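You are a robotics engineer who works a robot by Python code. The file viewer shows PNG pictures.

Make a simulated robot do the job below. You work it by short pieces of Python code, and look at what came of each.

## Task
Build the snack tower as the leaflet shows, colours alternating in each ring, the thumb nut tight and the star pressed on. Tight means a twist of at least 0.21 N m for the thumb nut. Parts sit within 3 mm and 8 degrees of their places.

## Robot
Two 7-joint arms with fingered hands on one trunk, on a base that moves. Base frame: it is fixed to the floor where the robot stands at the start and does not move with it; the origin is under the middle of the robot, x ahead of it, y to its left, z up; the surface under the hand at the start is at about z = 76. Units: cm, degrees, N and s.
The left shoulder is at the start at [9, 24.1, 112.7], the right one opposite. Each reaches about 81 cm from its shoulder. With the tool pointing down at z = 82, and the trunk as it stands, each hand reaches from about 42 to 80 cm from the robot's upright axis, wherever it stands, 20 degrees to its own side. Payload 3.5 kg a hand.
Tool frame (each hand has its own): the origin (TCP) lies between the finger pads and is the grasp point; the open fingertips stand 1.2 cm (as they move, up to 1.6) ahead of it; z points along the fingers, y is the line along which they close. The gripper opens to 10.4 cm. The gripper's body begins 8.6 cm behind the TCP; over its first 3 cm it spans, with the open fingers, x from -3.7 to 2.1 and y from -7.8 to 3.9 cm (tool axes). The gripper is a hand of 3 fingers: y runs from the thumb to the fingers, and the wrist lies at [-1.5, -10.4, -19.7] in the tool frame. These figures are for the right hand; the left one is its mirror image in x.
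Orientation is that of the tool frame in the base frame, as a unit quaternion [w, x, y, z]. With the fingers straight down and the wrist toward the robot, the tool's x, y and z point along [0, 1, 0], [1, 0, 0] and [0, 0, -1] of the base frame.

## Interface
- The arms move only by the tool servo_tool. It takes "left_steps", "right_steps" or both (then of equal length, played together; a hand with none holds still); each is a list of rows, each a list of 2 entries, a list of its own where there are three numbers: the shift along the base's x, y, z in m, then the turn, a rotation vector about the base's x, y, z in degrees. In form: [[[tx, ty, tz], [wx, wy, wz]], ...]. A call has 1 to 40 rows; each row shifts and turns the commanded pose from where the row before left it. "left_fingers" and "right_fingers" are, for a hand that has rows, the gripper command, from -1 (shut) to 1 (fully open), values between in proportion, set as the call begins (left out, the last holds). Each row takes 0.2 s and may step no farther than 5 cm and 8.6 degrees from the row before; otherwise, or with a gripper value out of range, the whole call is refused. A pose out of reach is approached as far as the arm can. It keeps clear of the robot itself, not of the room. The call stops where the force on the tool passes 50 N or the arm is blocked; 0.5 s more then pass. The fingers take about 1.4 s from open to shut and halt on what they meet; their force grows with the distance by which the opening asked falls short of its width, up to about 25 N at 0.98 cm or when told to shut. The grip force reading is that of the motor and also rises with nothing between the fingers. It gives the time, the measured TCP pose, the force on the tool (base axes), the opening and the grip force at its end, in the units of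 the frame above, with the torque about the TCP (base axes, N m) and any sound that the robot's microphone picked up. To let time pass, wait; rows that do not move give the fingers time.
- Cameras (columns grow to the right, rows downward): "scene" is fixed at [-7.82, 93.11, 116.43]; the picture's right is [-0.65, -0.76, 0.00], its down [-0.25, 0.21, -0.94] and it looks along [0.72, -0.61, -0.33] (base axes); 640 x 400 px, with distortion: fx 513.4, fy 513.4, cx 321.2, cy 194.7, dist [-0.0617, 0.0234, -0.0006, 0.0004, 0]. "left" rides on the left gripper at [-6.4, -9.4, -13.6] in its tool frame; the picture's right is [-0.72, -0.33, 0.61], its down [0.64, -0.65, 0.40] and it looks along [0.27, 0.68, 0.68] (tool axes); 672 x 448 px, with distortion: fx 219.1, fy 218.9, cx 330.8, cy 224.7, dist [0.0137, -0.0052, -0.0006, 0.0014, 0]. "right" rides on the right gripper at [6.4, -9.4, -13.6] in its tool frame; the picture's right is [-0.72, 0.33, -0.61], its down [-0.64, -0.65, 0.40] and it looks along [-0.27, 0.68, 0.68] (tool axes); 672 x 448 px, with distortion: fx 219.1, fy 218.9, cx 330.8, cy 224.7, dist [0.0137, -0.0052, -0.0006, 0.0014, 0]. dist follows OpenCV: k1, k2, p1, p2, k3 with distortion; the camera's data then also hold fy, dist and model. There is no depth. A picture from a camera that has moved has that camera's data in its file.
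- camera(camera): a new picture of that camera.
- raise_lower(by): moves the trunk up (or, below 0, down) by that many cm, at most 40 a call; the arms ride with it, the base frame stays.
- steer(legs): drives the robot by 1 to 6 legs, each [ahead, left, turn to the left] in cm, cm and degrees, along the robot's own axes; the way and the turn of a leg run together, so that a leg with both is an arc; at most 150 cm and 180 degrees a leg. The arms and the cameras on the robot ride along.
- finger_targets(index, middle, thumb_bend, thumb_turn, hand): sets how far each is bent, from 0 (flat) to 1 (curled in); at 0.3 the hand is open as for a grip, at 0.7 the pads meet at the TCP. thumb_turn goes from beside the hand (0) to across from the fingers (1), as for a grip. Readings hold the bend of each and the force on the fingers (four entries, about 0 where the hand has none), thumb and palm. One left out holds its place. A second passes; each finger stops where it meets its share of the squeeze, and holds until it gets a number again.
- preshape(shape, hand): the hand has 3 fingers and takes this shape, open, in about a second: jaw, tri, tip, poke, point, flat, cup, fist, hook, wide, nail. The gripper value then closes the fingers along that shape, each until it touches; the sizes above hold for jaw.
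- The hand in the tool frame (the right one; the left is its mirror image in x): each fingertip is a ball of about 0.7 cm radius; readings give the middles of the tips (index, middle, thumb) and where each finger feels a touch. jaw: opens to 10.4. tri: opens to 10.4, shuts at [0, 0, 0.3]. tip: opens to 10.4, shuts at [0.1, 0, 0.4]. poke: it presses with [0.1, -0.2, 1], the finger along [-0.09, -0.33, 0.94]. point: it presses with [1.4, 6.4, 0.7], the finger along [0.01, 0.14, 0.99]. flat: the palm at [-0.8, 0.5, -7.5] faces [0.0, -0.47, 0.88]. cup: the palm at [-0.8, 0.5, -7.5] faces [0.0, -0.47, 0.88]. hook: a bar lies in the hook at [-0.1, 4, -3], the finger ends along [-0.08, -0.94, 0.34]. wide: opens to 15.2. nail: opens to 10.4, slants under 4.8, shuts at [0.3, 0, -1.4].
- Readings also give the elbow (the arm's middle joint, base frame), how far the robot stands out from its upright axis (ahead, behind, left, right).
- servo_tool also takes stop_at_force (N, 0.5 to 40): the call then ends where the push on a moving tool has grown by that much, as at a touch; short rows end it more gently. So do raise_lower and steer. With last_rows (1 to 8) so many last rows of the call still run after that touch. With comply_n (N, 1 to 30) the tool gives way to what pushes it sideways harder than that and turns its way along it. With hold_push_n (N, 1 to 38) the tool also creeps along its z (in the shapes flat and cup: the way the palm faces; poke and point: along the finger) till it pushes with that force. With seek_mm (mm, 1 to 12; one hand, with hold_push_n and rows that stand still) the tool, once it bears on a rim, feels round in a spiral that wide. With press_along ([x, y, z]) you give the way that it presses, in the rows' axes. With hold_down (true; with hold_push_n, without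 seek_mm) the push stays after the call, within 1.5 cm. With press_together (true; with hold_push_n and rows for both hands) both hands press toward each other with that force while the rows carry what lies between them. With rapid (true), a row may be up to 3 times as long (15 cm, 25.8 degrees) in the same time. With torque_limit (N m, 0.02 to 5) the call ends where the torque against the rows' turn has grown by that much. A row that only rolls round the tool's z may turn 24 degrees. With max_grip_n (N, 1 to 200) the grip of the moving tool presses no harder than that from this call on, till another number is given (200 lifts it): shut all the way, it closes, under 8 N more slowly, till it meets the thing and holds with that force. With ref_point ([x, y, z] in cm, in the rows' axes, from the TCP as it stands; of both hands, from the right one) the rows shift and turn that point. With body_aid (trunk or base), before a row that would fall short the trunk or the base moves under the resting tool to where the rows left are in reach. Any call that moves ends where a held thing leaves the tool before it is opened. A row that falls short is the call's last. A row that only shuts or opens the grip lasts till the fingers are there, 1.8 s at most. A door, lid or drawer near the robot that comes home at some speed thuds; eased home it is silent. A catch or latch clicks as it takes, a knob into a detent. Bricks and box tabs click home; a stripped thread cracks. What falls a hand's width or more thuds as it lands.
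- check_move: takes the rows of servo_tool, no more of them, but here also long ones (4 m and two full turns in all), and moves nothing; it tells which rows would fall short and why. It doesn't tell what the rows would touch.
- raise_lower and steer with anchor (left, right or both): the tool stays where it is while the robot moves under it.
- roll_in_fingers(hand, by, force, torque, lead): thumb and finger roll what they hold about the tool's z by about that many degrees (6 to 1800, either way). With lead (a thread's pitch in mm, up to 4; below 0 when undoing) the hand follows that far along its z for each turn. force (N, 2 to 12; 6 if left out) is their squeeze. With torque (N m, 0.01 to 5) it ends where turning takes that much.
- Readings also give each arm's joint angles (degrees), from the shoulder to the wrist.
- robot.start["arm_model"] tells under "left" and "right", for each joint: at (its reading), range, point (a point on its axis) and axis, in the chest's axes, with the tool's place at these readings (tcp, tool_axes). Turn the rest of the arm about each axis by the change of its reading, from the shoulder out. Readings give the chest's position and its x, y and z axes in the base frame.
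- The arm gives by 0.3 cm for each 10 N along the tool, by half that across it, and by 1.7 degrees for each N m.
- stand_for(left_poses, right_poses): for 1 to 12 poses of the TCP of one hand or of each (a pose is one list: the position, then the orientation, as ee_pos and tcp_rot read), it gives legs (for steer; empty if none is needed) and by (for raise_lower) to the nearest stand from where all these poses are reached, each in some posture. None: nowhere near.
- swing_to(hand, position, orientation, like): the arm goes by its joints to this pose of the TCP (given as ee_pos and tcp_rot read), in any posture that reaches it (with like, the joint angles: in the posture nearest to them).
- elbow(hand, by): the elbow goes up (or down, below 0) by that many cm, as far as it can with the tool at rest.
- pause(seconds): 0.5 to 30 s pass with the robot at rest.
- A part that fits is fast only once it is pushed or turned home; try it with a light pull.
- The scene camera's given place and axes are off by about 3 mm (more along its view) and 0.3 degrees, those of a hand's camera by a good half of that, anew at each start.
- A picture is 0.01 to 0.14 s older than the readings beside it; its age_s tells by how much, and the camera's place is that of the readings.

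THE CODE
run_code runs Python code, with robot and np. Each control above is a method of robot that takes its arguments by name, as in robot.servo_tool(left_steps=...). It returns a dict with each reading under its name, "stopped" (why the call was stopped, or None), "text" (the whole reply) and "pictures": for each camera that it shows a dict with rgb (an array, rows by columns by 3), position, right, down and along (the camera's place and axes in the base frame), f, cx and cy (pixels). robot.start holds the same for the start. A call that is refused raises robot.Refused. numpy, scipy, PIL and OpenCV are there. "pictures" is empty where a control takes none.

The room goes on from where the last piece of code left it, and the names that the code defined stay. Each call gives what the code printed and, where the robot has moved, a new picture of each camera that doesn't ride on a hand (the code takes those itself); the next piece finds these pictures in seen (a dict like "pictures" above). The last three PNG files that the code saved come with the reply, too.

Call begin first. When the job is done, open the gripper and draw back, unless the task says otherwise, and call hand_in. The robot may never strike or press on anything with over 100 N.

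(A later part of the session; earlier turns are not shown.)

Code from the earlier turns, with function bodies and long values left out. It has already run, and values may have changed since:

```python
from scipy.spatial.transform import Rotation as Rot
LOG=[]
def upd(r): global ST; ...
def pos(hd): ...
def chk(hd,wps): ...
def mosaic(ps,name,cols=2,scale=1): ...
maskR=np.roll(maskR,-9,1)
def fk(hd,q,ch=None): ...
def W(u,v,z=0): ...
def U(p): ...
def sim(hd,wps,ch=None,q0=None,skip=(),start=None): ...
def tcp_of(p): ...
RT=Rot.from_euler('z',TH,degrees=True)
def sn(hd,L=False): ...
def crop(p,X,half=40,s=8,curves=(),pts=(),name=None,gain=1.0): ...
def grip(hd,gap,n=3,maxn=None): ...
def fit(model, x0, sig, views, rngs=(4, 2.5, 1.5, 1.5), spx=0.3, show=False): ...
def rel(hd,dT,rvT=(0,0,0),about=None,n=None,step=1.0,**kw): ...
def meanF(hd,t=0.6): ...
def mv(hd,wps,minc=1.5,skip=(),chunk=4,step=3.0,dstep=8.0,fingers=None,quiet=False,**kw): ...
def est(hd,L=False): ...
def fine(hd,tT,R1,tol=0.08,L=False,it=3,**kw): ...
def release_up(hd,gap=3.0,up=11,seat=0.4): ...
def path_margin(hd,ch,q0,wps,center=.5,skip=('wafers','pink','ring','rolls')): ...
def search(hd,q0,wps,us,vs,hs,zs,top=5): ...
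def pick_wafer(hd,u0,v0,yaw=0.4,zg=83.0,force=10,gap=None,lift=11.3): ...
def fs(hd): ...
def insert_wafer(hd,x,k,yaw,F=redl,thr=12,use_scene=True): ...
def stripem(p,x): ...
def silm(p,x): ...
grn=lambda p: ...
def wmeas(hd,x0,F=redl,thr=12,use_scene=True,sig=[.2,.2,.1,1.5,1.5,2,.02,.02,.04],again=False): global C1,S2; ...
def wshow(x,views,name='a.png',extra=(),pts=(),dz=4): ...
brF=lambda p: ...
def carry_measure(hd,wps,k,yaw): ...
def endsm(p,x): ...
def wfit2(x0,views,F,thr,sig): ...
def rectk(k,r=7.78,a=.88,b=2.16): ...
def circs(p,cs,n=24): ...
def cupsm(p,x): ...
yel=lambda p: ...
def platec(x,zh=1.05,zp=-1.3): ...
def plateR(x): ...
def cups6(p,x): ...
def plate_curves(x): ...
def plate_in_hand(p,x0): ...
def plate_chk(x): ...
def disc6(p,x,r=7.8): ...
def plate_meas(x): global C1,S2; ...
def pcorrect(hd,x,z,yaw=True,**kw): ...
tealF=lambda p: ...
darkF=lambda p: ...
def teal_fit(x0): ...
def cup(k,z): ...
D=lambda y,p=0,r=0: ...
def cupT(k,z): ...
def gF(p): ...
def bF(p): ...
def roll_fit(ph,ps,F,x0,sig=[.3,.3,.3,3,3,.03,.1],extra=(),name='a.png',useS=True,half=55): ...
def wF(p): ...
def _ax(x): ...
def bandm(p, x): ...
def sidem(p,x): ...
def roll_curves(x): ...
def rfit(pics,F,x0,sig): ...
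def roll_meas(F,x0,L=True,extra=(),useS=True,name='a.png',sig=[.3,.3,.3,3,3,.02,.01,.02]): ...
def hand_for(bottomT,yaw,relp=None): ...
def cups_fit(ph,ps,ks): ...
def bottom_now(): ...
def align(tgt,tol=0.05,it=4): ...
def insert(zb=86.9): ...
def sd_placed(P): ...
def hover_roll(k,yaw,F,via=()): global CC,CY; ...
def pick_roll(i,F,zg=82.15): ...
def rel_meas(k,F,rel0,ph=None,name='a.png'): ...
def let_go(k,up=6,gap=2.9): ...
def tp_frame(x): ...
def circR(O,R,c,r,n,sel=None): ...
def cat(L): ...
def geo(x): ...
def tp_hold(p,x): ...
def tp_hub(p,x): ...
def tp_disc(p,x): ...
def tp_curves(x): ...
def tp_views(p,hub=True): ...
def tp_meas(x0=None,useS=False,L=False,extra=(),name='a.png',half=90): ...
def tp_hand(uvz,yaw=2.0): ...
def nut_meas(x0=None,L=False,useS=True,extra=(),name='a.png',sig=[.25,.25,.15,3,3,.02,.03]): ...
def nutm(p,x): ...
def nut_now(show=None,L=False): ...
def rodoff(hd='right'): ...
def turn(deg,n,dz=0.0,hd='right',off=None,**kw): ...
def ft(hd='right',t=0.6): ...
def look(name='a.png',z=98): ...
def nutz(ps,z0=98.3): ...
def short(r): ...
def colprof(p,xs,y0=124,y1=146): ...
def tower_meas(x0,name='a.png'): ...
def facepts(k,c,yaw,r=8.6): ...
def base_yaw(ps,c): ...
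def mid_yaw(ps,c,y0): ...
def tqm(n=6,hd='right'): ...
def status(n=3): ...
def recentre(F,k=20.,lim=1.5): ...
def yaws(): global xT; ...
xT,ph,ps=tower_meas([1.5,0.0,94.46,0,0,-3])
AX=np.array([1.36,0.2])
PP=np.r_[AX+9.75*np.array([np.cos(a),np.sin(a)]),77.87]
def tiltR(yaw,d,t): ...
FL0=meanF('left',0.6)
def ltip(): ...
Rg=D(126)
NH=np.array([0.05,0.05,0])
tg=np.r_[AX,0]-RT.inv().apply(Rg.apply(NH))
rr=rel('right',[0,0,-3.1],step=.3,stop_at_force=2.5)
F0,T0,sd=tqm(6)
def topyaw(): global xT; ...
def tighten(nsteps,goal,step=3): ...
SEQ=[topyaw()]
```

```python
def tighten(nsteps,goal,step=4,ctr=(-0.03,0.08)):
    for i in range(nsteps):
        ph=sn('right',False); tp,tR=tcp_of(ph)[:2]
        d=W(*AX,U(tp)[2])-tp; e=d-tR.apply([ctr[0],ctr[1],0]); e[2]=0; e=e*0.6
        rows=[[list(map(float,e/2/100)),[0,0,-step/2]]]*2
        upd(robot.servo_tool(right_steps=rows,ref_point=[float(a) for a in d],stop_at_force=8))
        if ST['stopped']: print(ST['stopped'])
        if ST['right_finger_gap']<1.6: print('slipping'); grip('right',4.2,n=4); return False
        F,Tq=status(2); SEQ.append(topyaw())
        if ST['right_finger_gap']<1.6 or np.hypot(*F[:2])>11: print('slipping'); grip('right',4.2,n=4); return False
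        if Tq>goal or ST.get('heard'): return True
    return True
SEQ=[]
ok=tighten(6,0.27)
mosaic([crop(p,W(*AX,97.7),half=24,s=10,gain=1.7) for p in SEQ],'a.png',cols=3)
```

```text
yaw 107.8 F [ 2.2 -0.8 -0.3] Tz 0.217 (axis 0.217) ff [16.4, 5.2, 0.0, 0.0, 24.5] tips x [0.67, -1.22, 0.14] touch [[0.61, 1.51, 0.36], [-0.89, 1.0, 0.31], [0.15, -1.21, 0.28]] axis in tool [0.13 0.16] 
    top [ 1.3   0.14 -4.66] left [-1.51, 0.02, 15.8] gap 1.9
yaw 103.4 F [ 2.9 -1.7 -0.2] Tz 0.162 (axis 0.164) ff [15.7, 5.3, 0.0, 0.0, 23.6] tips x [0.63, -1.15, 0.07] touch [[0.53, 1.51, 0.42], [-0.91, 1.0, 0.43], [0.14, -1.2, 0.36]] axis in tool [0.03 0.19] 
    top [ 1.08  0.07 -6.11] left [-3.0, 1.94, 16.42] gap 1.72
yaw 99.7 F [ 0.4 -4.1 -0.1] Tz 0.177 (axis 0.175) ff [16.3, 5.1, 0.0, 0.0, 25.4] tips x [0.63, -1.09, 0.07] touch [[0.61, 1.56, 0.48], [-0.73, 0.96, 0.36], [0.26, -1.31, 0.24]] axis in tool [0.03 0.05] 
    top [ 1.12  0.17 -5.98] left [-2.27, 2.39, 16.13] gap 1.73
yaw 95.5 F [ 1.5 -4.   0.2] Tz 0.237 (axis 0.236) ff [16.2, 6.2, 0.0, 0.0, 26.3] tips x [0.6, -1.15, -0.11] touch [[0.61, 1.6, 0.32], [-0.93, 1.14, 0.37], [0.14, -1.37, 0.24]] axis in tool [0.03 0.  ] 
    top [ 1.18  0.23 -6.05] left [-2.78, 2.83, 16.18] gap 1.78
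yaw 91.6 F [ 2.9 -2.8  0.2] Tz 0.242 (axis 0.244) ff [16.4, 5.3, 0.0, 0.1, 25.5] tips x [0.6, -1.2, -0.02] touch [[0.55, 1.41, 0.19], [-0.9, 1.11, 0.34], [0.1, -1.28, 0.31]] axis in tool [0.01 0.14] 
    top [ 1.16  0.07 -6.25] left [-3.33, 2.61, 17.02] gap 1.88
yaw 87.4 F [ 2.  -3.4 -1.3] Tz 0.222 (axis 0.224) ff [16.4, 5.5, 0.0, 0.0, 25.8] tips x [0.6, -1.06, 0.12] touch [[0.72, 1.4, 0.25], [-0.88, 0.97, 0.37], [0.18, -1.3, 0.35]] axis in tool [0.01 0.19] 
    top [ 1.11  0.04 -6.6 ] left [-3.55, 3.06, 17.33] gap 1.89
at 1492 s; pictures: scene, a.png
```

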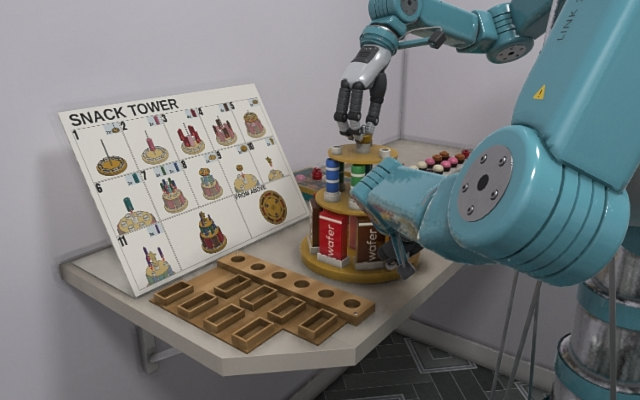

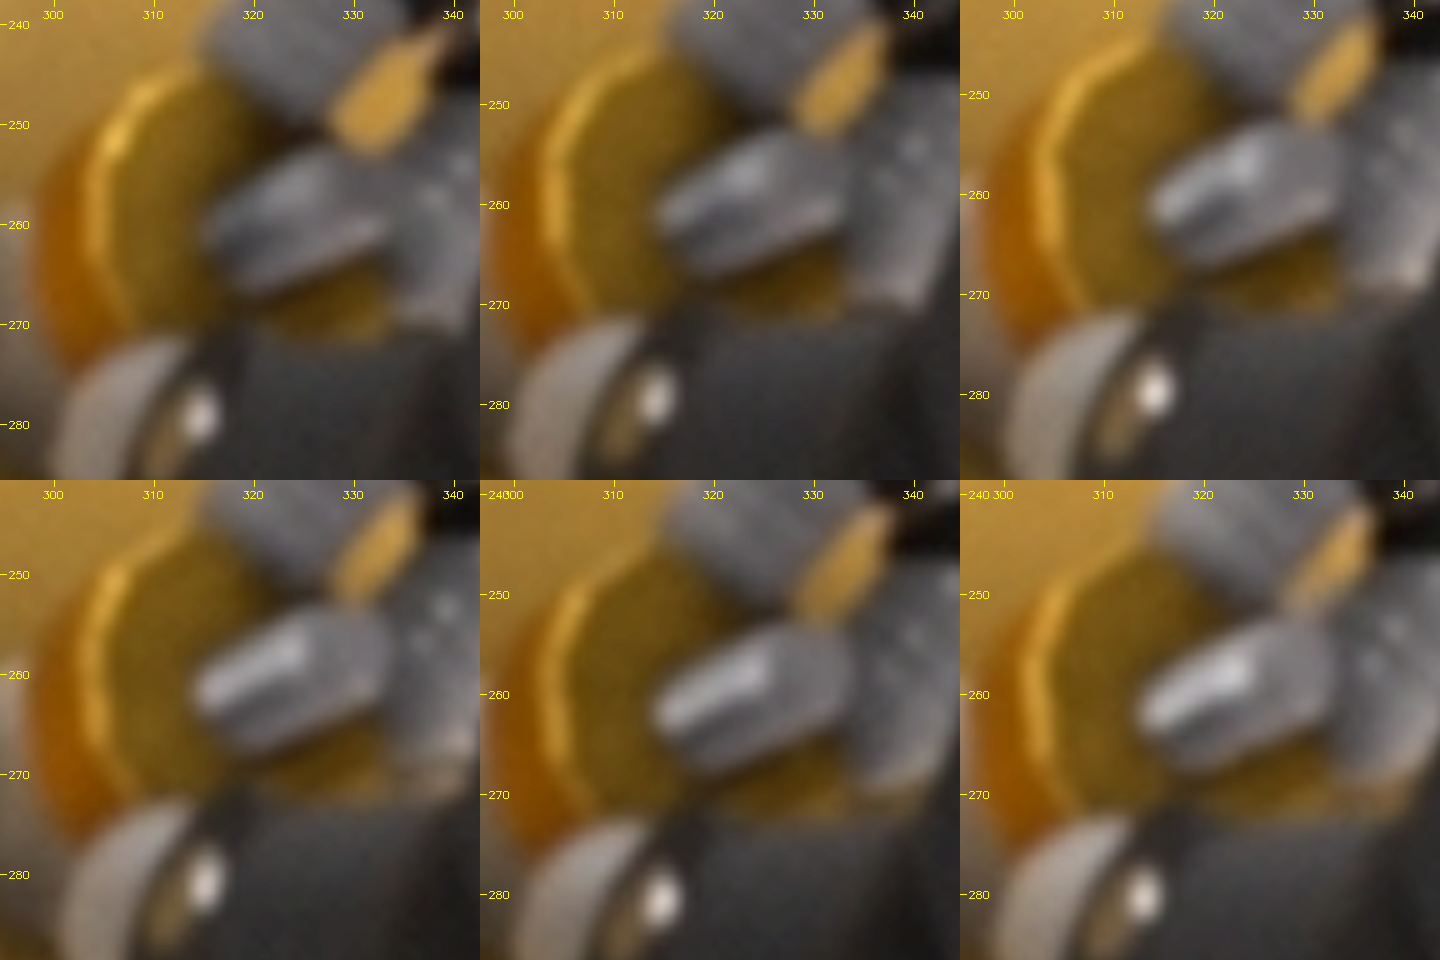

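```python
AX=np.array([1.13,0.08])
SEQ=[]
for j in range(7):
    ok=tighten(1,0.275,step=4,ctr=(0.1,0.08))
    AX=0.5*AX+0.5*xT[:2]
    if not ok or ST.get('heard'): break
    if ST['right_ft_torque'][2]-T0[2]>0.27:
        F,Tq=status(4)
        if Tq>0.275: break
mosaic([crop(p,W(*AX,97.7),half=24,s=8,gain=1.7) for p in SEQ],'a.png',cols=4)
```

```text
yaw 83.5 F [ 3.7 -4.1 -0. ] Tz 0.227 (axis 0.219) ff [16.4, 5.8, 0.0, 0.0, 26.3] tips x [0.6, -1.06, 0.12] touch [[0.52, 1.45, 0.37], [-0.97, 1.08, 0.25], [0.2, -1.29, 0.32]] axis in tool [0.22 0.08] 
    top [ 1.12  0.04 -7.1 ] left [-2.95, 2.07, 16.19] gap 1.88
yaw 79.6 F [ 4.5 -3.4 -0. ] Tz 0.277 (axis 0.273) ff [16.8, 6.3, 0.0, 0.1, 26.4] tips x [0.6, -1.18, 0.0] touch [[0.47, 1.56, 0.27], [-0.93, 1.06, 0.27], [0.21, -1.26, 0.27]] axis in tool [0.21 0.09] 
    top [ 1.12  0.03 -7.73] left [-3.48, 2.84, 16.63] gap 1.83
yaw 75.4 F [ 3.1 -3.9 -0.1] Tz 0.227 (axis 0.232) ff [17.1, 5.8, 0.0, 0.0, 25.6] tips x [0.51, -1.21, -0.07] touch [[0.41, 1.46, 0.24], [-0.92, 0.97, 0.44], [0.21, -1.24, 0.3]] axis in tool [-0.    0.15] 
    top [ 0.94 -0.03 -8.34] left [-3.75, 2.39, 16.28] gap 1.82
yaw 71.1 F [ 3.5 -3.  -0.5] Tz 0.132 (axis 0.136) ff [16.4, 5.4, 0.0, 0.1, 25.4] tips x [0.67, -1.23, -0.04] touch [[0.64, 1.52, 0.41], [-0.85, 1.06, 0.26], [0.16, -1.3, 0.27]] axis in tool [0.07 0.17] 
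    top [ 0.86 -0.   -8.89] left [-3.75, 2.57, 16.19] gap 1.83
yaw 67.5 F [ 2.3 -5.5  0. ] Tz 0.217 (axis 0.211) ff [17.0, 5.1, 0.1, 0.1, 26.9] tips x [0.67, -1.21, -0.04] touch [[0.65, 1.49, 0.44], [-0.76, 1.16, 0.33], [0.21, -1.27, 0.34]] axis in tool [0.16 0.09] 
    top [ 0.86  0.04 -9.49] left [-2.73, 2.72, 15.3] gap 1.82
yaw 63.7 F [ 3.5 -4.5 -1.3] Tz 0.177 (axis 0.170) ff [17.6, 7.0, 0.0, 0.0, 25.0] tips x [0.6, -1.21, 0.23] touch [[0.51, 1.6, 0.32], [-0.8, 1.08, 0.35], [0.34, -1.3, 0.33]] axis in tool [0.27 0.06] 
    top [ 0.94  0.07 -9.63] left [-3.49, 2.22, 15.2] gap 1.82
yaw 59.6 F [ 3.6 -5.  -0.1] Tz 0.222 (axis 0.220) ff [17.9, 8.4, 0.0, 0.0, 25.7] tips x [0.6, -1.21, -0.13] touch [[0.53, 1.67, 0.42], [-0.84, 1.2, 0.37], [0.09, -1.37, 0.32]] axis in tool [0.13 0.06] 
    top [ 0.9   0.11 -9.64] left [-3.36, 2.33, 15.16] gap 1.76
at 1516 s; pictures: scene, a.png
```

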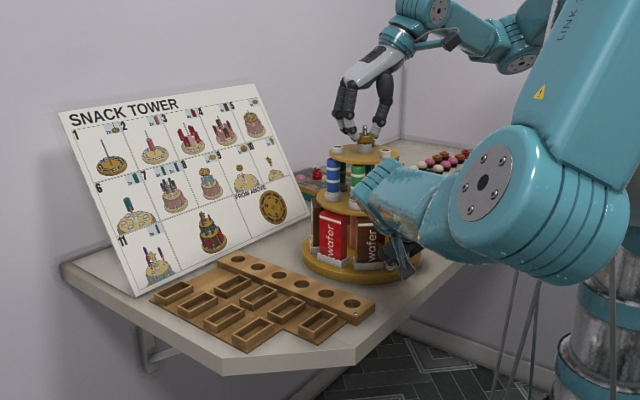

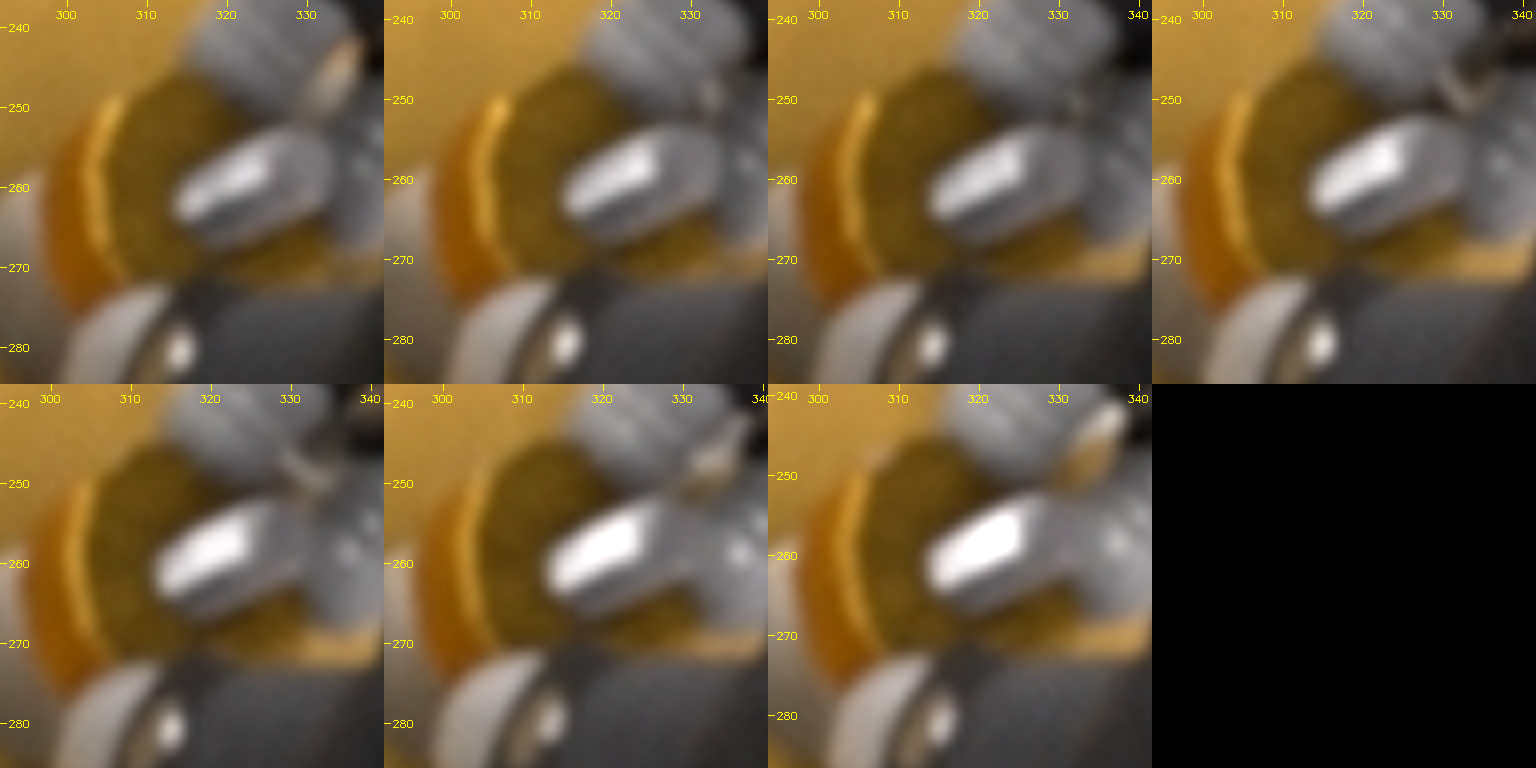

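```python
print([l.split('\n')[0] for l in LOG[-400:] if 'heard' in l])
grip('right',4.5,n=6); fs('right')
F,T,sd=tqm(4); print('zero check',np.round(F-F0,2),np.round(T-T0,3))
rr=rel('right',[0,0,5],step=.7,stop_at_force=3); print(rr['stopped'])
ok=mv('right',[(W(1.8,-0.5,103.5),D(122))],minc=0.8,quiet=True)
xT,ph,ps=tower_meas([0.9,0.1,94.44,0,0,-9.5])
print(base_yaw(ps,xT[:2]),mid_yaw(ps,xT[:2],-7)); pl=ltip()
```

```text
[]
  fingers 4.57 [0.0, 0.0, 0.0, 0.0, 0.0, 0.1] [[0.56, 2.92, 0.34], [-1.12, 3.0, 0.4], [0.05, -3.11, 0.35]] [0.53, 0.53, 0.51, 1.0]
zero check [ 0.05  0.48 -0.14] [ 0.01 -0.   -0.01]
None
loc n 138 med 0.43 corr [ 0.07 -0.01  0.1   0.04 -0.   -0.06]
top plate [ 0.89  0.05 94.4  -0.26  0.26 -9.25] ([28, 33, 42], 0.12)
nut [ 0.93  0.08 97.99  0.05 -0.    1.41  0.84] ([50], 0.05)
[(-3.0, 0.98), (-3.0, 0.84)] [-7.9, -8.4, -4.2]
tip [-7.66  5.14 78.65] r 9.95 F [-3.6  4.2 16.5] [16.7, 0.0, 0.0, 0.0, 0.0, 0.0] [[-0.7, -0.94, 0.57], None, None]
at 1527 s; pictures: scene, a.png
```

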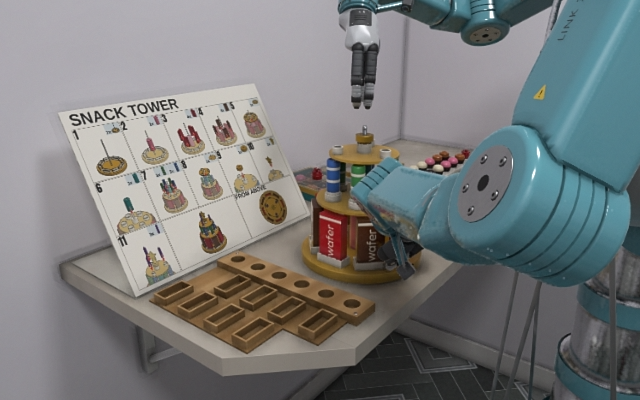

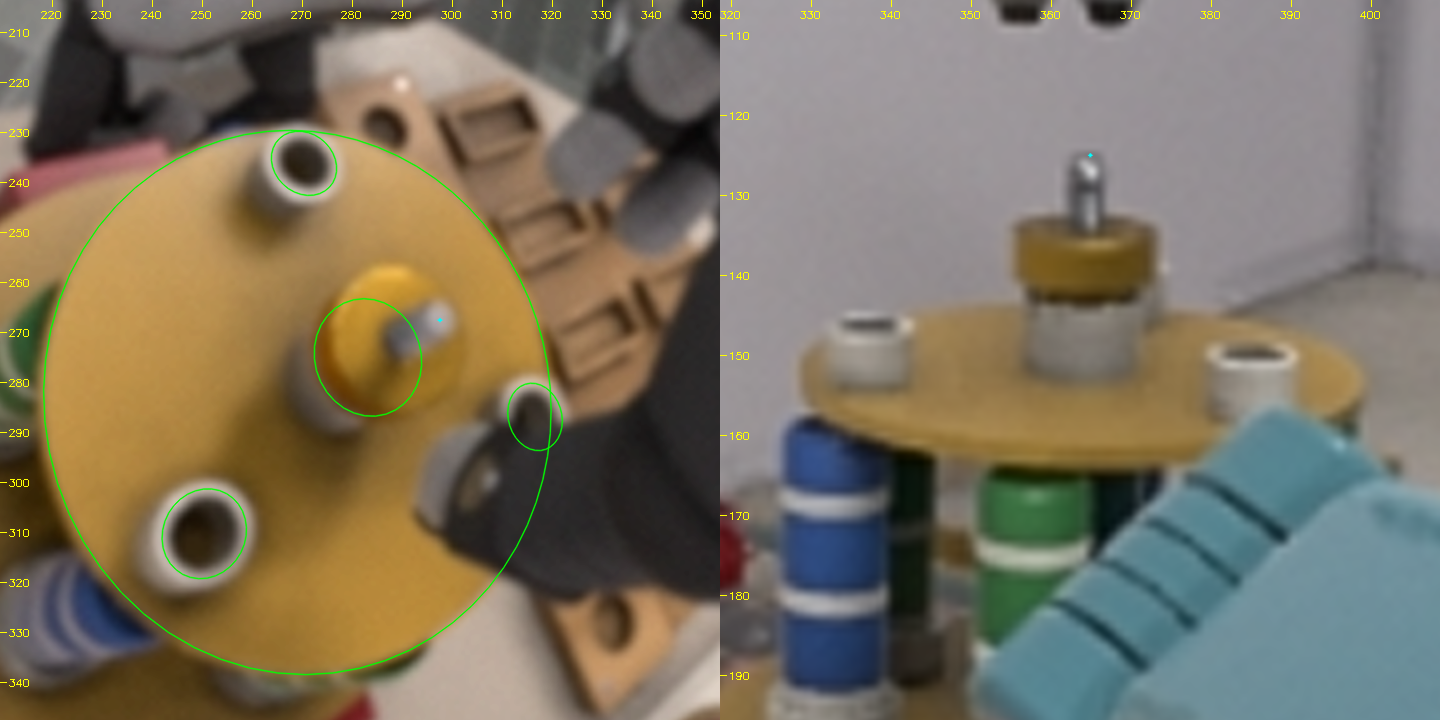

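```python
fs('left'); print(np.round(U(pos('left')),2))
mosaic([crop(pl,W(*PP)+[0,0,2],half=72,s=5,gain=1.7,pts=[W(*PP)]),crop(ps,W(*PP)+[0,0,4],half=45,s=8,pts=[W(*PP)])],'a.png')
```

```text
fingers 0.01 [16.7, 0.0, 0.0, 0.0, 0.0, 0.0] [[-0.36, -1.04, -0.25], [0.94, -0.32, -4.78], [-0.57, -0.29, -4.09]] [0.75, 0.93, 1.0, 1.0]
[-7.57  4.04 78.68]
at 1527 s; pictures: a.png
```

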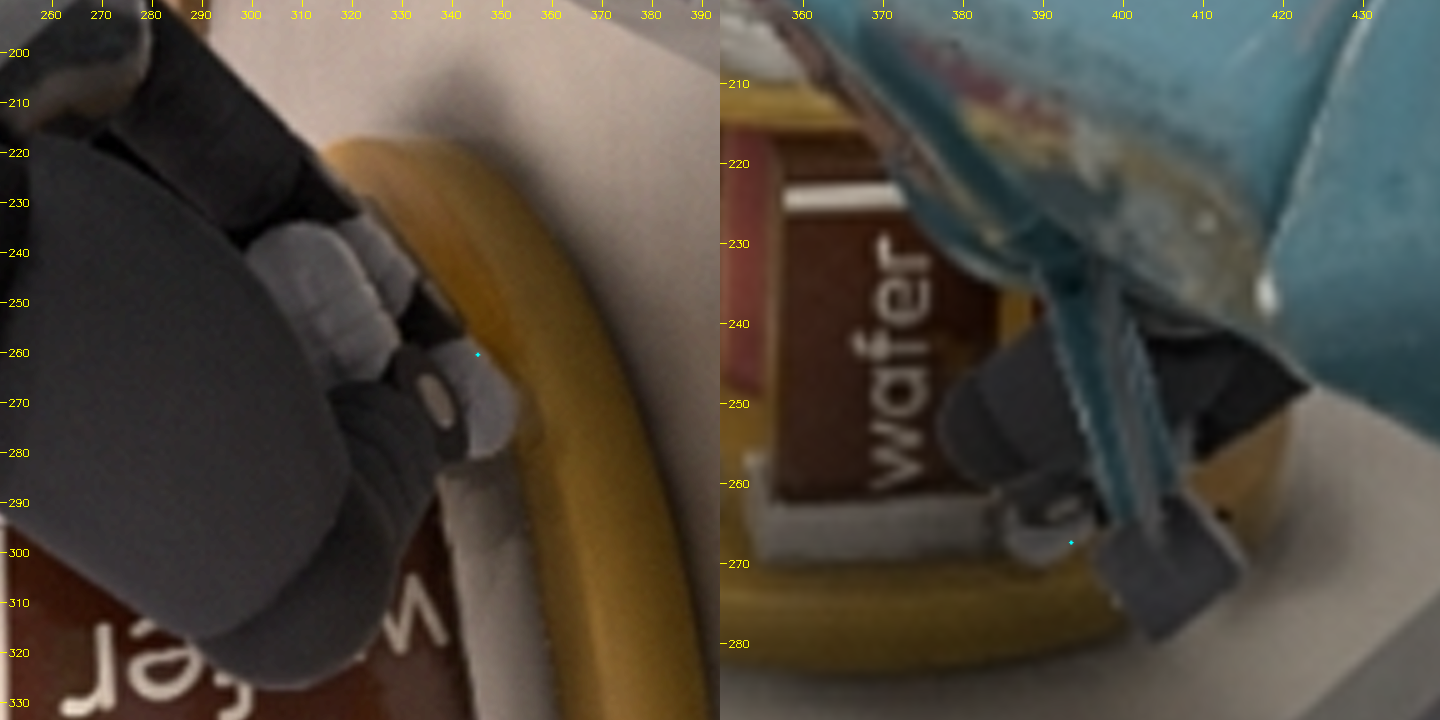

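```python
rr=rel('left',[-0.3,0.1,2.5],step=.4); print(rr['stopped'],meanF('left',0.5))
rel('left',[-1.0,0.5,1.0],n=2)
r=upd(robot.preshape(shape='poke',hand='left')); fs('left')
xT,ph,ps=tower_meas([0.9,0.07,94.44,0,0,-9.3]); AX=xT[:2].copy()
b=base_yaw(ps,AX); BY=b[0][0]; print(b)
a=np.radians(157.5+BY); PP=np.r_[AX+9.75*np.array([np.cos(a),np.sin(a)]),77.87]; print(PP)
Rl=tiltR(-112,-25,32)*Rot.from_euler('x',-13,degrees=True)
print('finger dir',np.round(RT.inv().apply(Rl.apply([0.09,-0.33,0.94])),2))
tip=np.array(ST['left_fingertips'][0]); tc=W(*PP)-Rl.apply(tip)+[0,0,0.7]
wps=[(tc+RT.apply([-1.5,0.7,3]),Rl),(tc,Rl)]
s=sim('left',wps); print(s,chk('left',wps).split('\n')[0], [np.round(U(a)).tolist() for a in fk('left',s[2])[2]],'cam',np.round(U(tc+Rl.apply([-6.4,-9.4,-13.6]))))
```

```text
None [ 0.16 -0.02 -0.15]
  fingers 0.01 [0.1, 0.0, 0.1, 0.1, 0.1, 0.1] [[-0.17, 0.13, 0.27], [0.94, -0.32, -4.78], [-0.57, -0.29, -4.09]] [0.71, 0.93, 1.0, 1.0]
loc n 138 med 0.42 corr [ 0.01  0.04  0.08  0.01 -0.05 -0.01]
top plate [ 0.89  0.08 94.43 -0.15  0.14 -9.3 ] ([28, 32, 27], 0.19)
nut [ 0.91  0.09 98.02  0.04 -0.02  1.41  0.84] ([49], 0.07)
[(-2.5, 0.98), (-2.5, 0.95)]
[-7.94  4.21 77.87]
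finger dir [ 0.59 -0.15 -0.8 ]
((0.6, 'ring', 'f1'), np.float64(0.0), array([  25.,   24.,  -58.,   78.,   96.,  -52., -127.])) every row is in reach [[-40.0, 15.0, 130.0], [-41.0, 22.0, 130.0], [-39.0, 26.0, 123.0], [-32.0, 34.0, 104.0], [-24.0, 31.0, 100.0], [-9.0, 21.0, 94.0], [-9.0, 17.0, 91.0]] cam [-14.  20.  85.]
at 1532 s; pictures: scene, a.png
```

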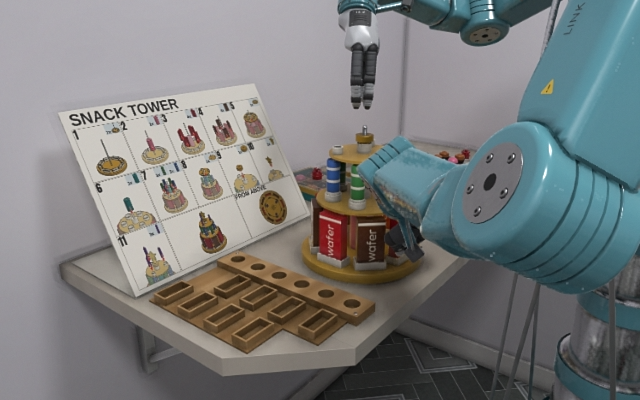

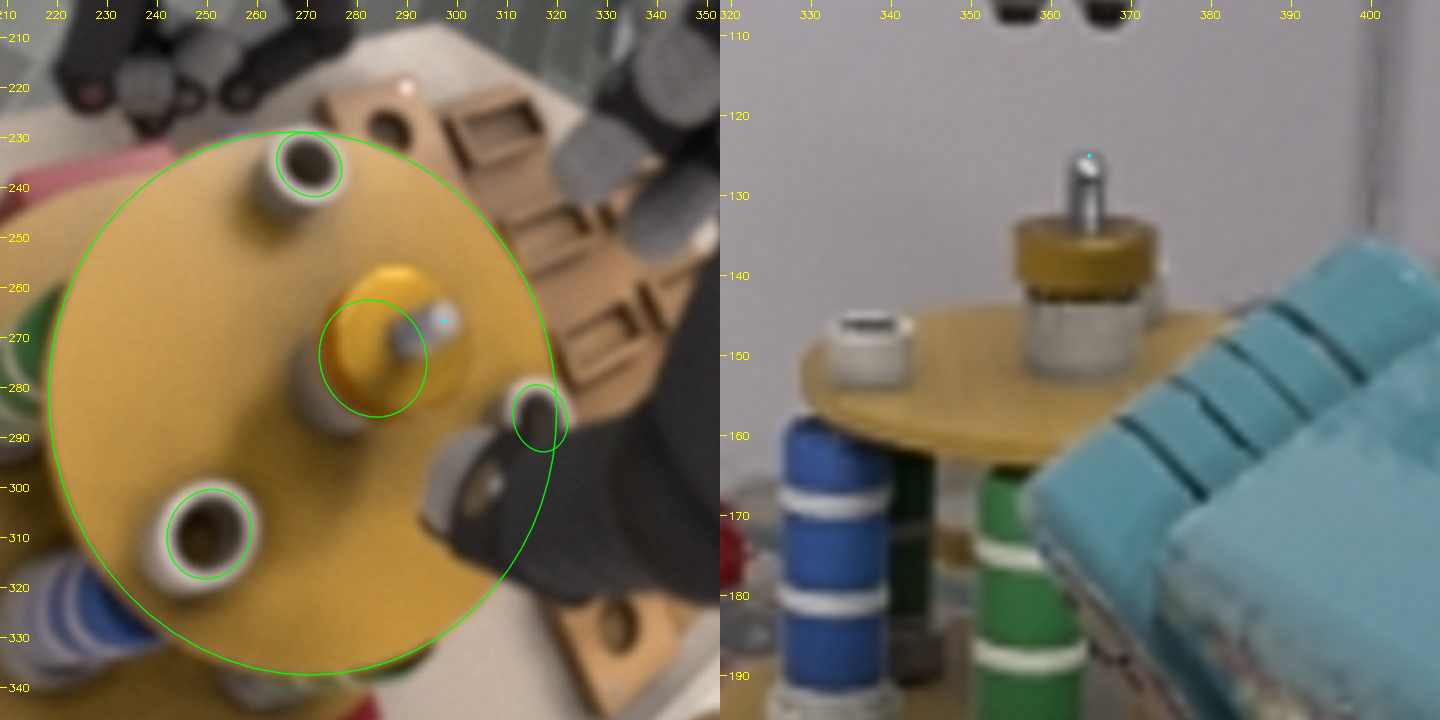

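```python
Rg=D(126); NH=np.array([-0.1,0.0,0])
tg=np.r_[AX,0]-RT.inv().apply(Rg.apply(NH))
grip('right',3.7,n=4); fs('right')
ok=mv('right',[(W(tg[0],tg[1],101.5),Rg)],minc=0.3,quiet=True)
fine('right',[tg[0],tg[1],100.0],Rg,tol=0.08)
F0=meanF('right',0.6)
rr=rel('right',[0,0,-2.0],step=.25,stop_at_force=2.5); print(rr['stopped'])
fine('right',[tg[0],tg[1],98.0],Rg,tol=0.1,stop_at_force=2.5)
rr=rel('right',[0,0,96.2-est('right')[0][2]],step=.2,stop_at_force=2.5); print(rr['stopped'])
print(np.round(est('right')[0],2),np.round(tg,2)); ft()
ok=mv('left',[wps[0]],minc=0.5,quiet=True)
fine('left',U(tc)+[0,0,1.3],Rl,tol=0.12,stop_at_force=3)
pl=sn('left',False)
ph,ps=look(z=96)
crop(pl,W(*PP)+[0,0,2],half=72,s=5,gain=1.7,pts=[W(*PP)],name='b.png')
```

```text
fingers 3.76 [0.0, 0.1, 0.1, 0.1, 0.0, 0.2] [[0.54, 2.47, 0.32], [-1.16, 2.47, 0.35], [-0.03, -2.6, 0.3]] [0.56, 0.56, 0.55, 1.0]
None
None
[ 0.76  0.12 96.31] [0.81 0.03 0.  ]
yaw 126.0 T [ 0.86  0.08 96.32] F [ 0.4 -0.6  0.1] tq [0.0, 0.0, -0.01] ff [0.1, 0.1, 0.0, 0.0, 0.0, 0.0] gap 3.76
at 1552 s; pictures: scene, a.png, b.png
```

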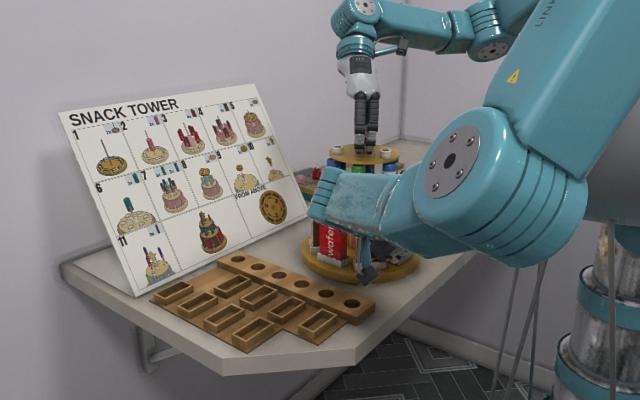

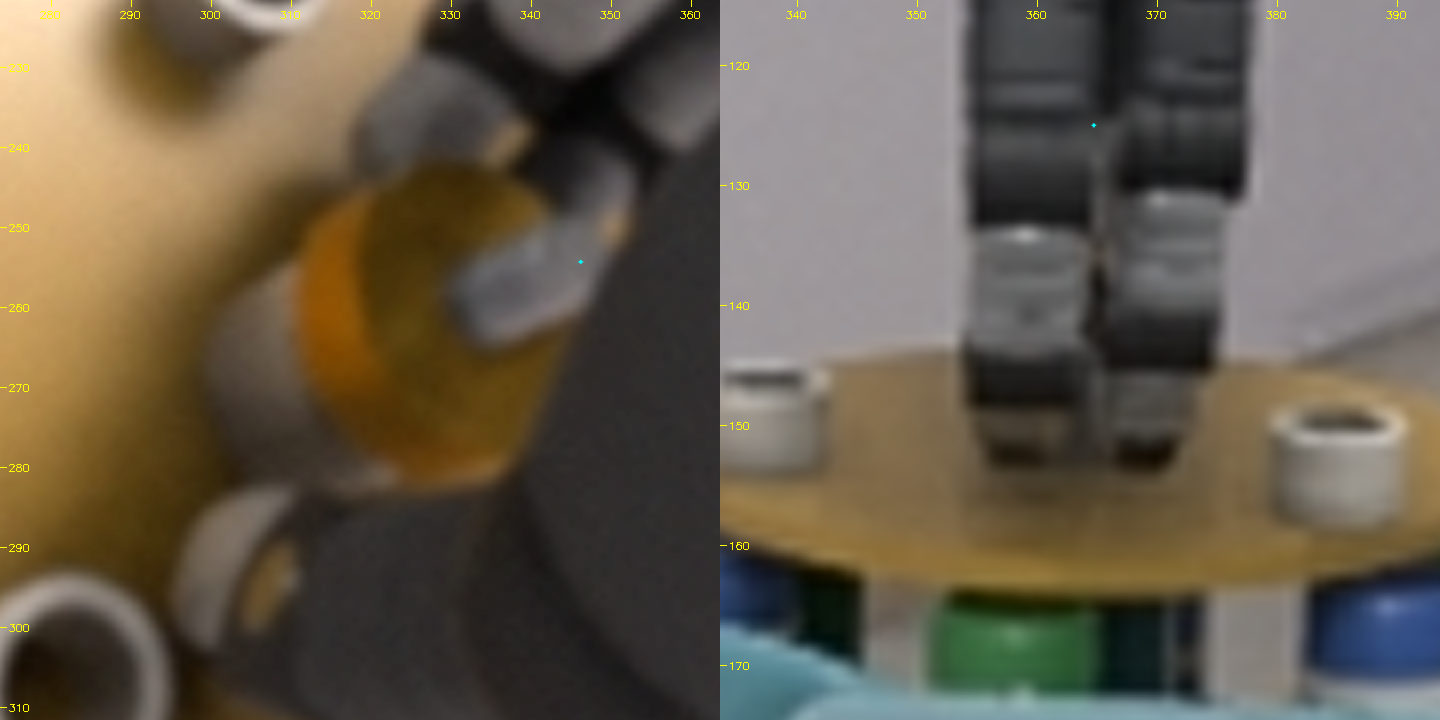

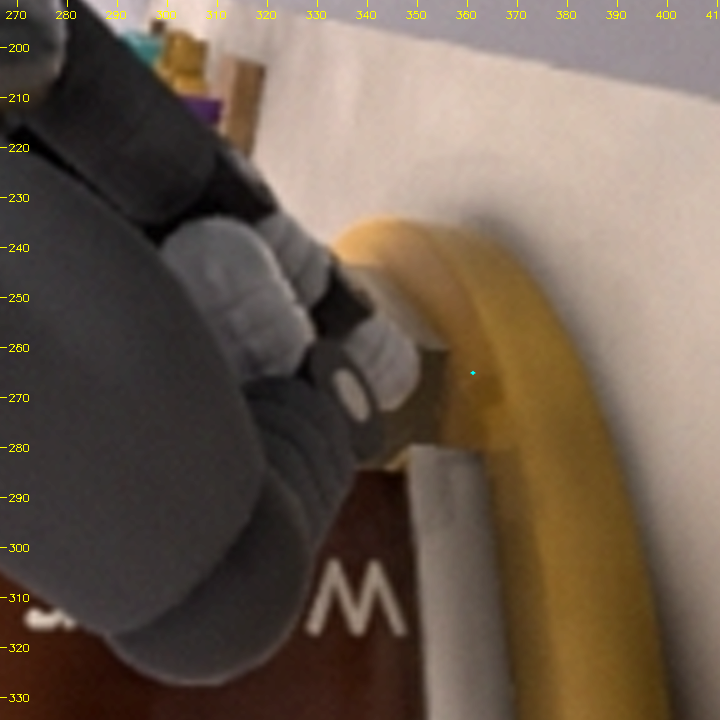

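```python
def left_press(Fn=13):
    global FL0
    FL0=meanF('left',0.5)
    rr=rel('left',[0,0,-1.9],step=.15,stop_at_force=3); 
    if not rr['stopped']: print('no touch'); return False
    ltip()
    r=upd(robot.servo_tool(left_steps=[[[0,0,0],[0,0,0]]]*7,hold_push_n=Fn,press_along=[0,0,-1],hold_down=True)); ltip(); return True
F0,T0,sd=tqm(4); print(np.round(F0,2),np.round(T0,3))
if left_press():
    grip('right',None,n=7,maxn=8); F,Tq=status(1)
    grip('right',None,n=5,maxn=200); F,Tq=status(2); topyaw()
    for i in range(5):
        ph=sn('right',False); tp,tR=tcp_of(ph)[:2]; d=W(*AX,U(tp)[2])-tp
        upd(robot.servo_tool(right_steps=[[[0,0,0],[0,0,1.5]]]*2,ref_point=[float(a) for a in d],stop_at_force=6))
        F,Tq=status(1); topyaw()
        if xT[5]>BY-0.5 or Tq<-0.24 or np.hypot(*F[:2])>7 or ST['right_finger_gap']<1.1: break
    grip('right',3.7,n=5); fs('right'); topyaw(); ltip()
```

```text
[-0.24 -0.09  0.11] [-0.01  0.    0.01]
tip [-7.78  4.24 78.6 ] r 9.62 F [0.3 0.2 0.2] [0.0, 0.0, 0.0, 0.1, 0.0, 0.1] [[-0.7, -0.94, 0.57], None, None]
tip [-7.68  4.26 78.48] r 9.54 F [-1.3  1.9 13. ] [13.2, 0.0, 0.0, 0.0, 0.0, 0.0] [[-0.51, 0.44, 1.12], None, None]
yaw 126.3 F [-5.  -1.   3.4] Tz 0.060 (axis 0.061) ff [0.1, 0.1, 0.0, 0.1, 0.1] tips x [0.65, -1.22, 0.13] touch [[0.46, 1.56, 0.38], [-0.8, 1.18, 0.31], [0.06, -1.35, 0.22]] axis in tool [-0.33 -0.27] 
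yaw 126.1 F [-5.2  0.5 -0.5] Tz 0.000 (axis -0.004) ff [0.1, 0.1, 0.0, 0.0, 0.0] tips x [0.87, -0.52, 0.28] touch [[0.46, 1.56, 0.38], [-0.8, 1.18, 0.31], [0.06, -1.35, 0.22]] axis in tool [-0.32 -0.32] 
    top [ 0.91  0.03 -6.92] left [0.62, 2.34, 12.98] gap 0.01
yaw 128.9 F [-5.6  1.8 -0.2] Tz -0.030 (axis -0.038) ff [0.1, 0.0, 0.1, 0.0, 0.0] tips x [0.87, -0.47, 0.36] touch [[0.46, 1.56, 0.38], [-0.8, 1.18, 0.31], [0.06, -1.35, 0.22]] axis in tool [-0.26 -0.29] 
    top [ 1.01  0.03 -5.34] left [0.68, 4.48, 12.81] gap 0.01
  fingers 3.49 [0.0, 0.0, 0.0, 0.1, 0.0, 0.0] [[0.59, 2.47, 0.41], [-1.09, 2.57, 0.4], [0.03, -2.59, 0.33]] [0.56, 0.56, 0.57, 1.0]
    top [ 1.04 -0.03 -5.05] left [0.5, 3.53, 12.66] gap 3.49
tip [-7.75  4.07 78.37] r 9.51 F [ 0.4  4.1 12.4] [12.4, 0.0, 0.0, 0.0, 0.1, 0.1] [[-0.38, 0.69, 1.07], None, None]
at 1573 s; pictures: scene
```

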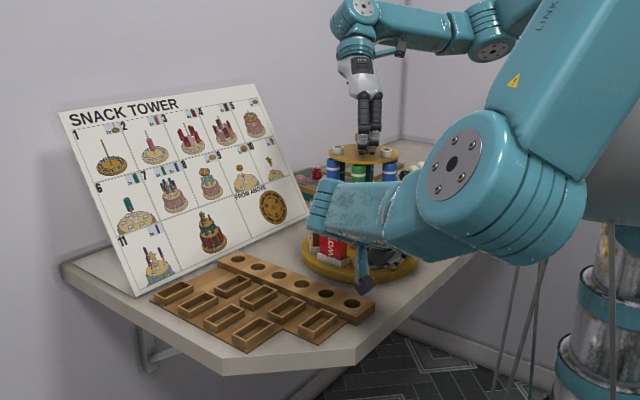

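```python
for l in LOG[-22:]:
    d=dict(x.split(': ',1) for x in l.split('\n') if ': ' in x)
    print(d.get('time_s'),'gap',d.get('right_finger_gap'),'gf',d.get('right_gripper_force'),'tips',d.get('right_fingertips'),'ff',d.get('right_finger forces'),'touch',d.get('right_touch'),'F',d.get('right_force'),'pos',d.get('right_ee_pos'),d.get('stopped',''),d.get('heard',''))
ph,ps=look(z=96); print(base_yaw(ps,xT[:2]))
```

```text
1553.7 gap 3.76 gf 0.0 tips [[0.54, 2.47, 0.32], [-1.16, 2.47, 0.35], [-0.03, -2.6, 0.3]] ff [0.1, 0.1, 0.0, 0.0, 0.1, 0.1] touch None F [-0.1, 0.2, 0.2] pos [50.11, 34.65, 96.32]  
1554.2 gap 3.76 gf 0.0 tips [[0.54, 2.47, 0.32], [-1.16, 2.47, 0.35], [-0.03, -2.6, 0.3]] ff [0.0, 0.1, 0.0, 0.0, 0.0, 0.0] touch None F [-0.2, 0.1, 0.2] pos [50.11, 34.65, 96.32]  
1556.8 gap 3.76 gf 0.1 tips [[0.54, 2.47, 0.32], [-1.16, 2.47, 0.35], [-0.03, -2.6, 0.3]] ff [0.0, 0.0, 0.0, 0.1, 0.0, 0.1] touch None F [-0.2, -0.2, 0.8] pos [50.1, 34.65, 96.32]  
1557.4 gap 3.76 gf 0.0 tips [[0.54, 2.47, 0.32], [-1.16, 2.47, 0.35], [-0.03, -2.6, 0.3]] ff [0.1, 0.1, 0.1, 0.0, 0.1, 0.0] touch None F [-0.2, 0.1, 0.0] pos [50.11, 34.65, 96.32]  
1559.1 gap 3.76 gf 0.1 tips [[0.54, 2.47, 0.32], [-1.16, 2.47, 0.35], [-0.03, -2.6, 0.3]] ff [0.0, 0.0, 0.0, 0.0, 0.0, 0.0] touch None F [-1.1, 0.3, 0.7] pos [50.06, 34.63, 96.34]  
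1559.6 gap 3.76 gf 0.1 tips [[0.54, 2.47, 0.32], [-1.16, 2.47, 0.35], [-0.03, -2.6, 0.3]] ff [0.0, 0.1, 0.0, 0.1, 0.0, 0.0] touch None F [-0.6, 0.2, -0.2] pos [50.06, 34.64, 96.34]  
1562.4 gap 0.01 gf 8.1 tips [[0.81, 1.19, 0.76], [-1.22, 1.22, 0.77], [0.12, -2.08, 0.66]] ff [0.0, 0.0, 0.1, 0.0, 0.1, 0.0] touch None F [-4.5, -0.9, 2.6] pos [49.86, 34.61, 96.61]  
1562.9 gap 0.01 gf 8.2 tips [[0.77, 1.17, 0.6], [-1.22, 1.22, 0.77], [0.13, -1.94, 0.62]] ff [0.1, 0.0, 0.0, 0.0, 0.0, 0.0] touch None F [-5.0, -2.0, 2.8] pos [49.77, 34.62, 96.49]  
1563.4 gap 0.01 gf 7.9 tips [[0.65, 1.22, 0.55], [-1.22, 1.22, 0.77], [0.13, -1.94, 0.62]] ff [0.1, 0.1, 0.0, 0.1, 0.1, 0.0] touch None F [-5.6, -2.9, 3.2] pos [49.76, 34.6, 96.45]  
1564.5 gap 0.01 gf 25.3 tips [[0.77, 1.12, 0.59], [-0.63, 1.29, 0.8], [0.28, -2.07, 0.62]] ff [0.0, 0.0, 0.0, 0.0, 0.0, 0.0] touch None F [-4.4, -1.6, 0.3] pos [49.76, 34.67, 96.3]  
1565.0 gap 0.01 gf 24.5 tips [[0.77, 1.12, 0.59], [-0.65, 1.29, 0.78], [0.28, -2.07, 0.62]] ff [0.1, 0.1, 0.0, 0.1, 0.1, 0.0] touch None F [-6.2, -0.5, -2.8] pos [49.73, 34.67, 96.28]  
1565.5 gap 0.01 gf 25.3 tips [[0.77, 1.12, 0.59], [-0.61, 1.25, 0.8], [0.28, -2.07, 0.62]] ff [0.0, 0.0, 0.0, 0.0, 0.0, 0.0] touch None F [-5.7, -1.1, -0.8] pos [49.73, 34.66, 96.27]  
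1566.0 gap 0.01 gf 24.9 tips [[0.87, 1.03, 0.59], [-0.52, 1.28, 0.83], [0.28, -2.07, 0.62]] ff [0.1, 0.1, 0.0, 0.0, 0.0, 0.0] touch None F [-4.3, -0.7, -1.0] pos [49.73, 34.67, 96.26]  
1566.5 gap 0.01 gf 24.7 tips [[0.87, 1.03, 0.59], [-0.47, 1.41, 0.67], [0.28, -2.07, 0.62]] ff [0.0, 0.0, 0.1, 0.0, 0.0, 0.0] touch None F [-4.9, -1.2, -1.6] pos [49.73, 34.66, 96.25]  
1567.1 gap 0.01 gf 25.1 tips [[0.87, 1.03, 0.59], [-0.47, 1.41, 0.67], [0.28, -2.07, 0.62]] ff [0.0, 0.1, 0.0, 0.0, 0.0, 0.1] touch None F [-6.5, -2.0, -1.8] pos [49.73, 34.65, 96.25]  
1567.8 gap 0.01 gf 25.4 tips [[0.87, 1.03, 0.59], [-0.47, 1.24, 0.65], [0.36, -2.01, 0.58]] ff [0.0, 0.1, 0.1, 0.0, 0.0, 0.1] touch None F [-6.1, -0.3, -1.1] pos [49.84, 34.65, 96.2]  
1568.3 gap 0.01 gf 25.1 tips [[0.87, 1.03, 0.59], [-0.47, 1.24, 0.65], [0.36, -2.01, 0.58]] ff [0.0, 0.0, 0.0, 0.0, 0.0, 0.0] touch None F [-6.2, -0.1, -0.6] pos [49.84, 34.63, 96.2]  
1568.8 gap 0.01 gf 25.2 tips [[0.87, 1.03, 0.59], [-0.47, 1.24, 0.65], [0.36, -2.01, 0.58]] ff [0.1, 0.0, 0.1, 0.0, 0.0, 0.1] touch None F [-6.2, 0.1, 0.0] pos [49.83, 34.62, 96.2]  
1569.3 gap 0.01 gf 25.1 tips [[0.87, 1.03, 0.59], [-0.47, 1.24, 0.65], [0.36, -2.01, 0.58]] ff [0.0, 0.0, 0.0, 0.0, 0.0, 0.0] touch None F [-5.2, -1.5, -0.2] pos [49.82, 34.62, 96.2]  
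1572.2 gap 3.49 gf 0.1 tips [[0.59, 2.47, 0.41], [-1.09, 2.57, 0.4], [0.03, -2.59, 0.33]] ff [0.0, 0.0, 0.0, 0.1, 0.0, 0.0] touch None F [-0.6, 0.7, 0.7] pos [49.83, 34.49, 96.3]  
1572.7 gap 3.49 gf 0.0 tips [[0.59, 2.47, 0.41], [-1.09, 2.57, 0.4], [0.03, -2.59, 0.33]] ff [0.0, 0.1, 0.1, 0.1, 0.0, 0.0] touch None F [-0.7, 0.9, 0.2] pos [49.83, 34.49, 96.3]  
1573.2 gap 3.49 gf 0.0 tips [[0.59, 2.47, 0.41], [-1.09, 2.57, 0.4], [0.03, -2.59, 0.33]] ff [0.1, 0.0, 0.0, 0.1, 0.0, 0.0] touch None F [0.6, -0.1, 0.3] pos [49.83, 34.49, 96.3]  
[(-2.0, 0.45), (-19.5, 0.28)]
at 1574 s; pictures: scene, a.png
```

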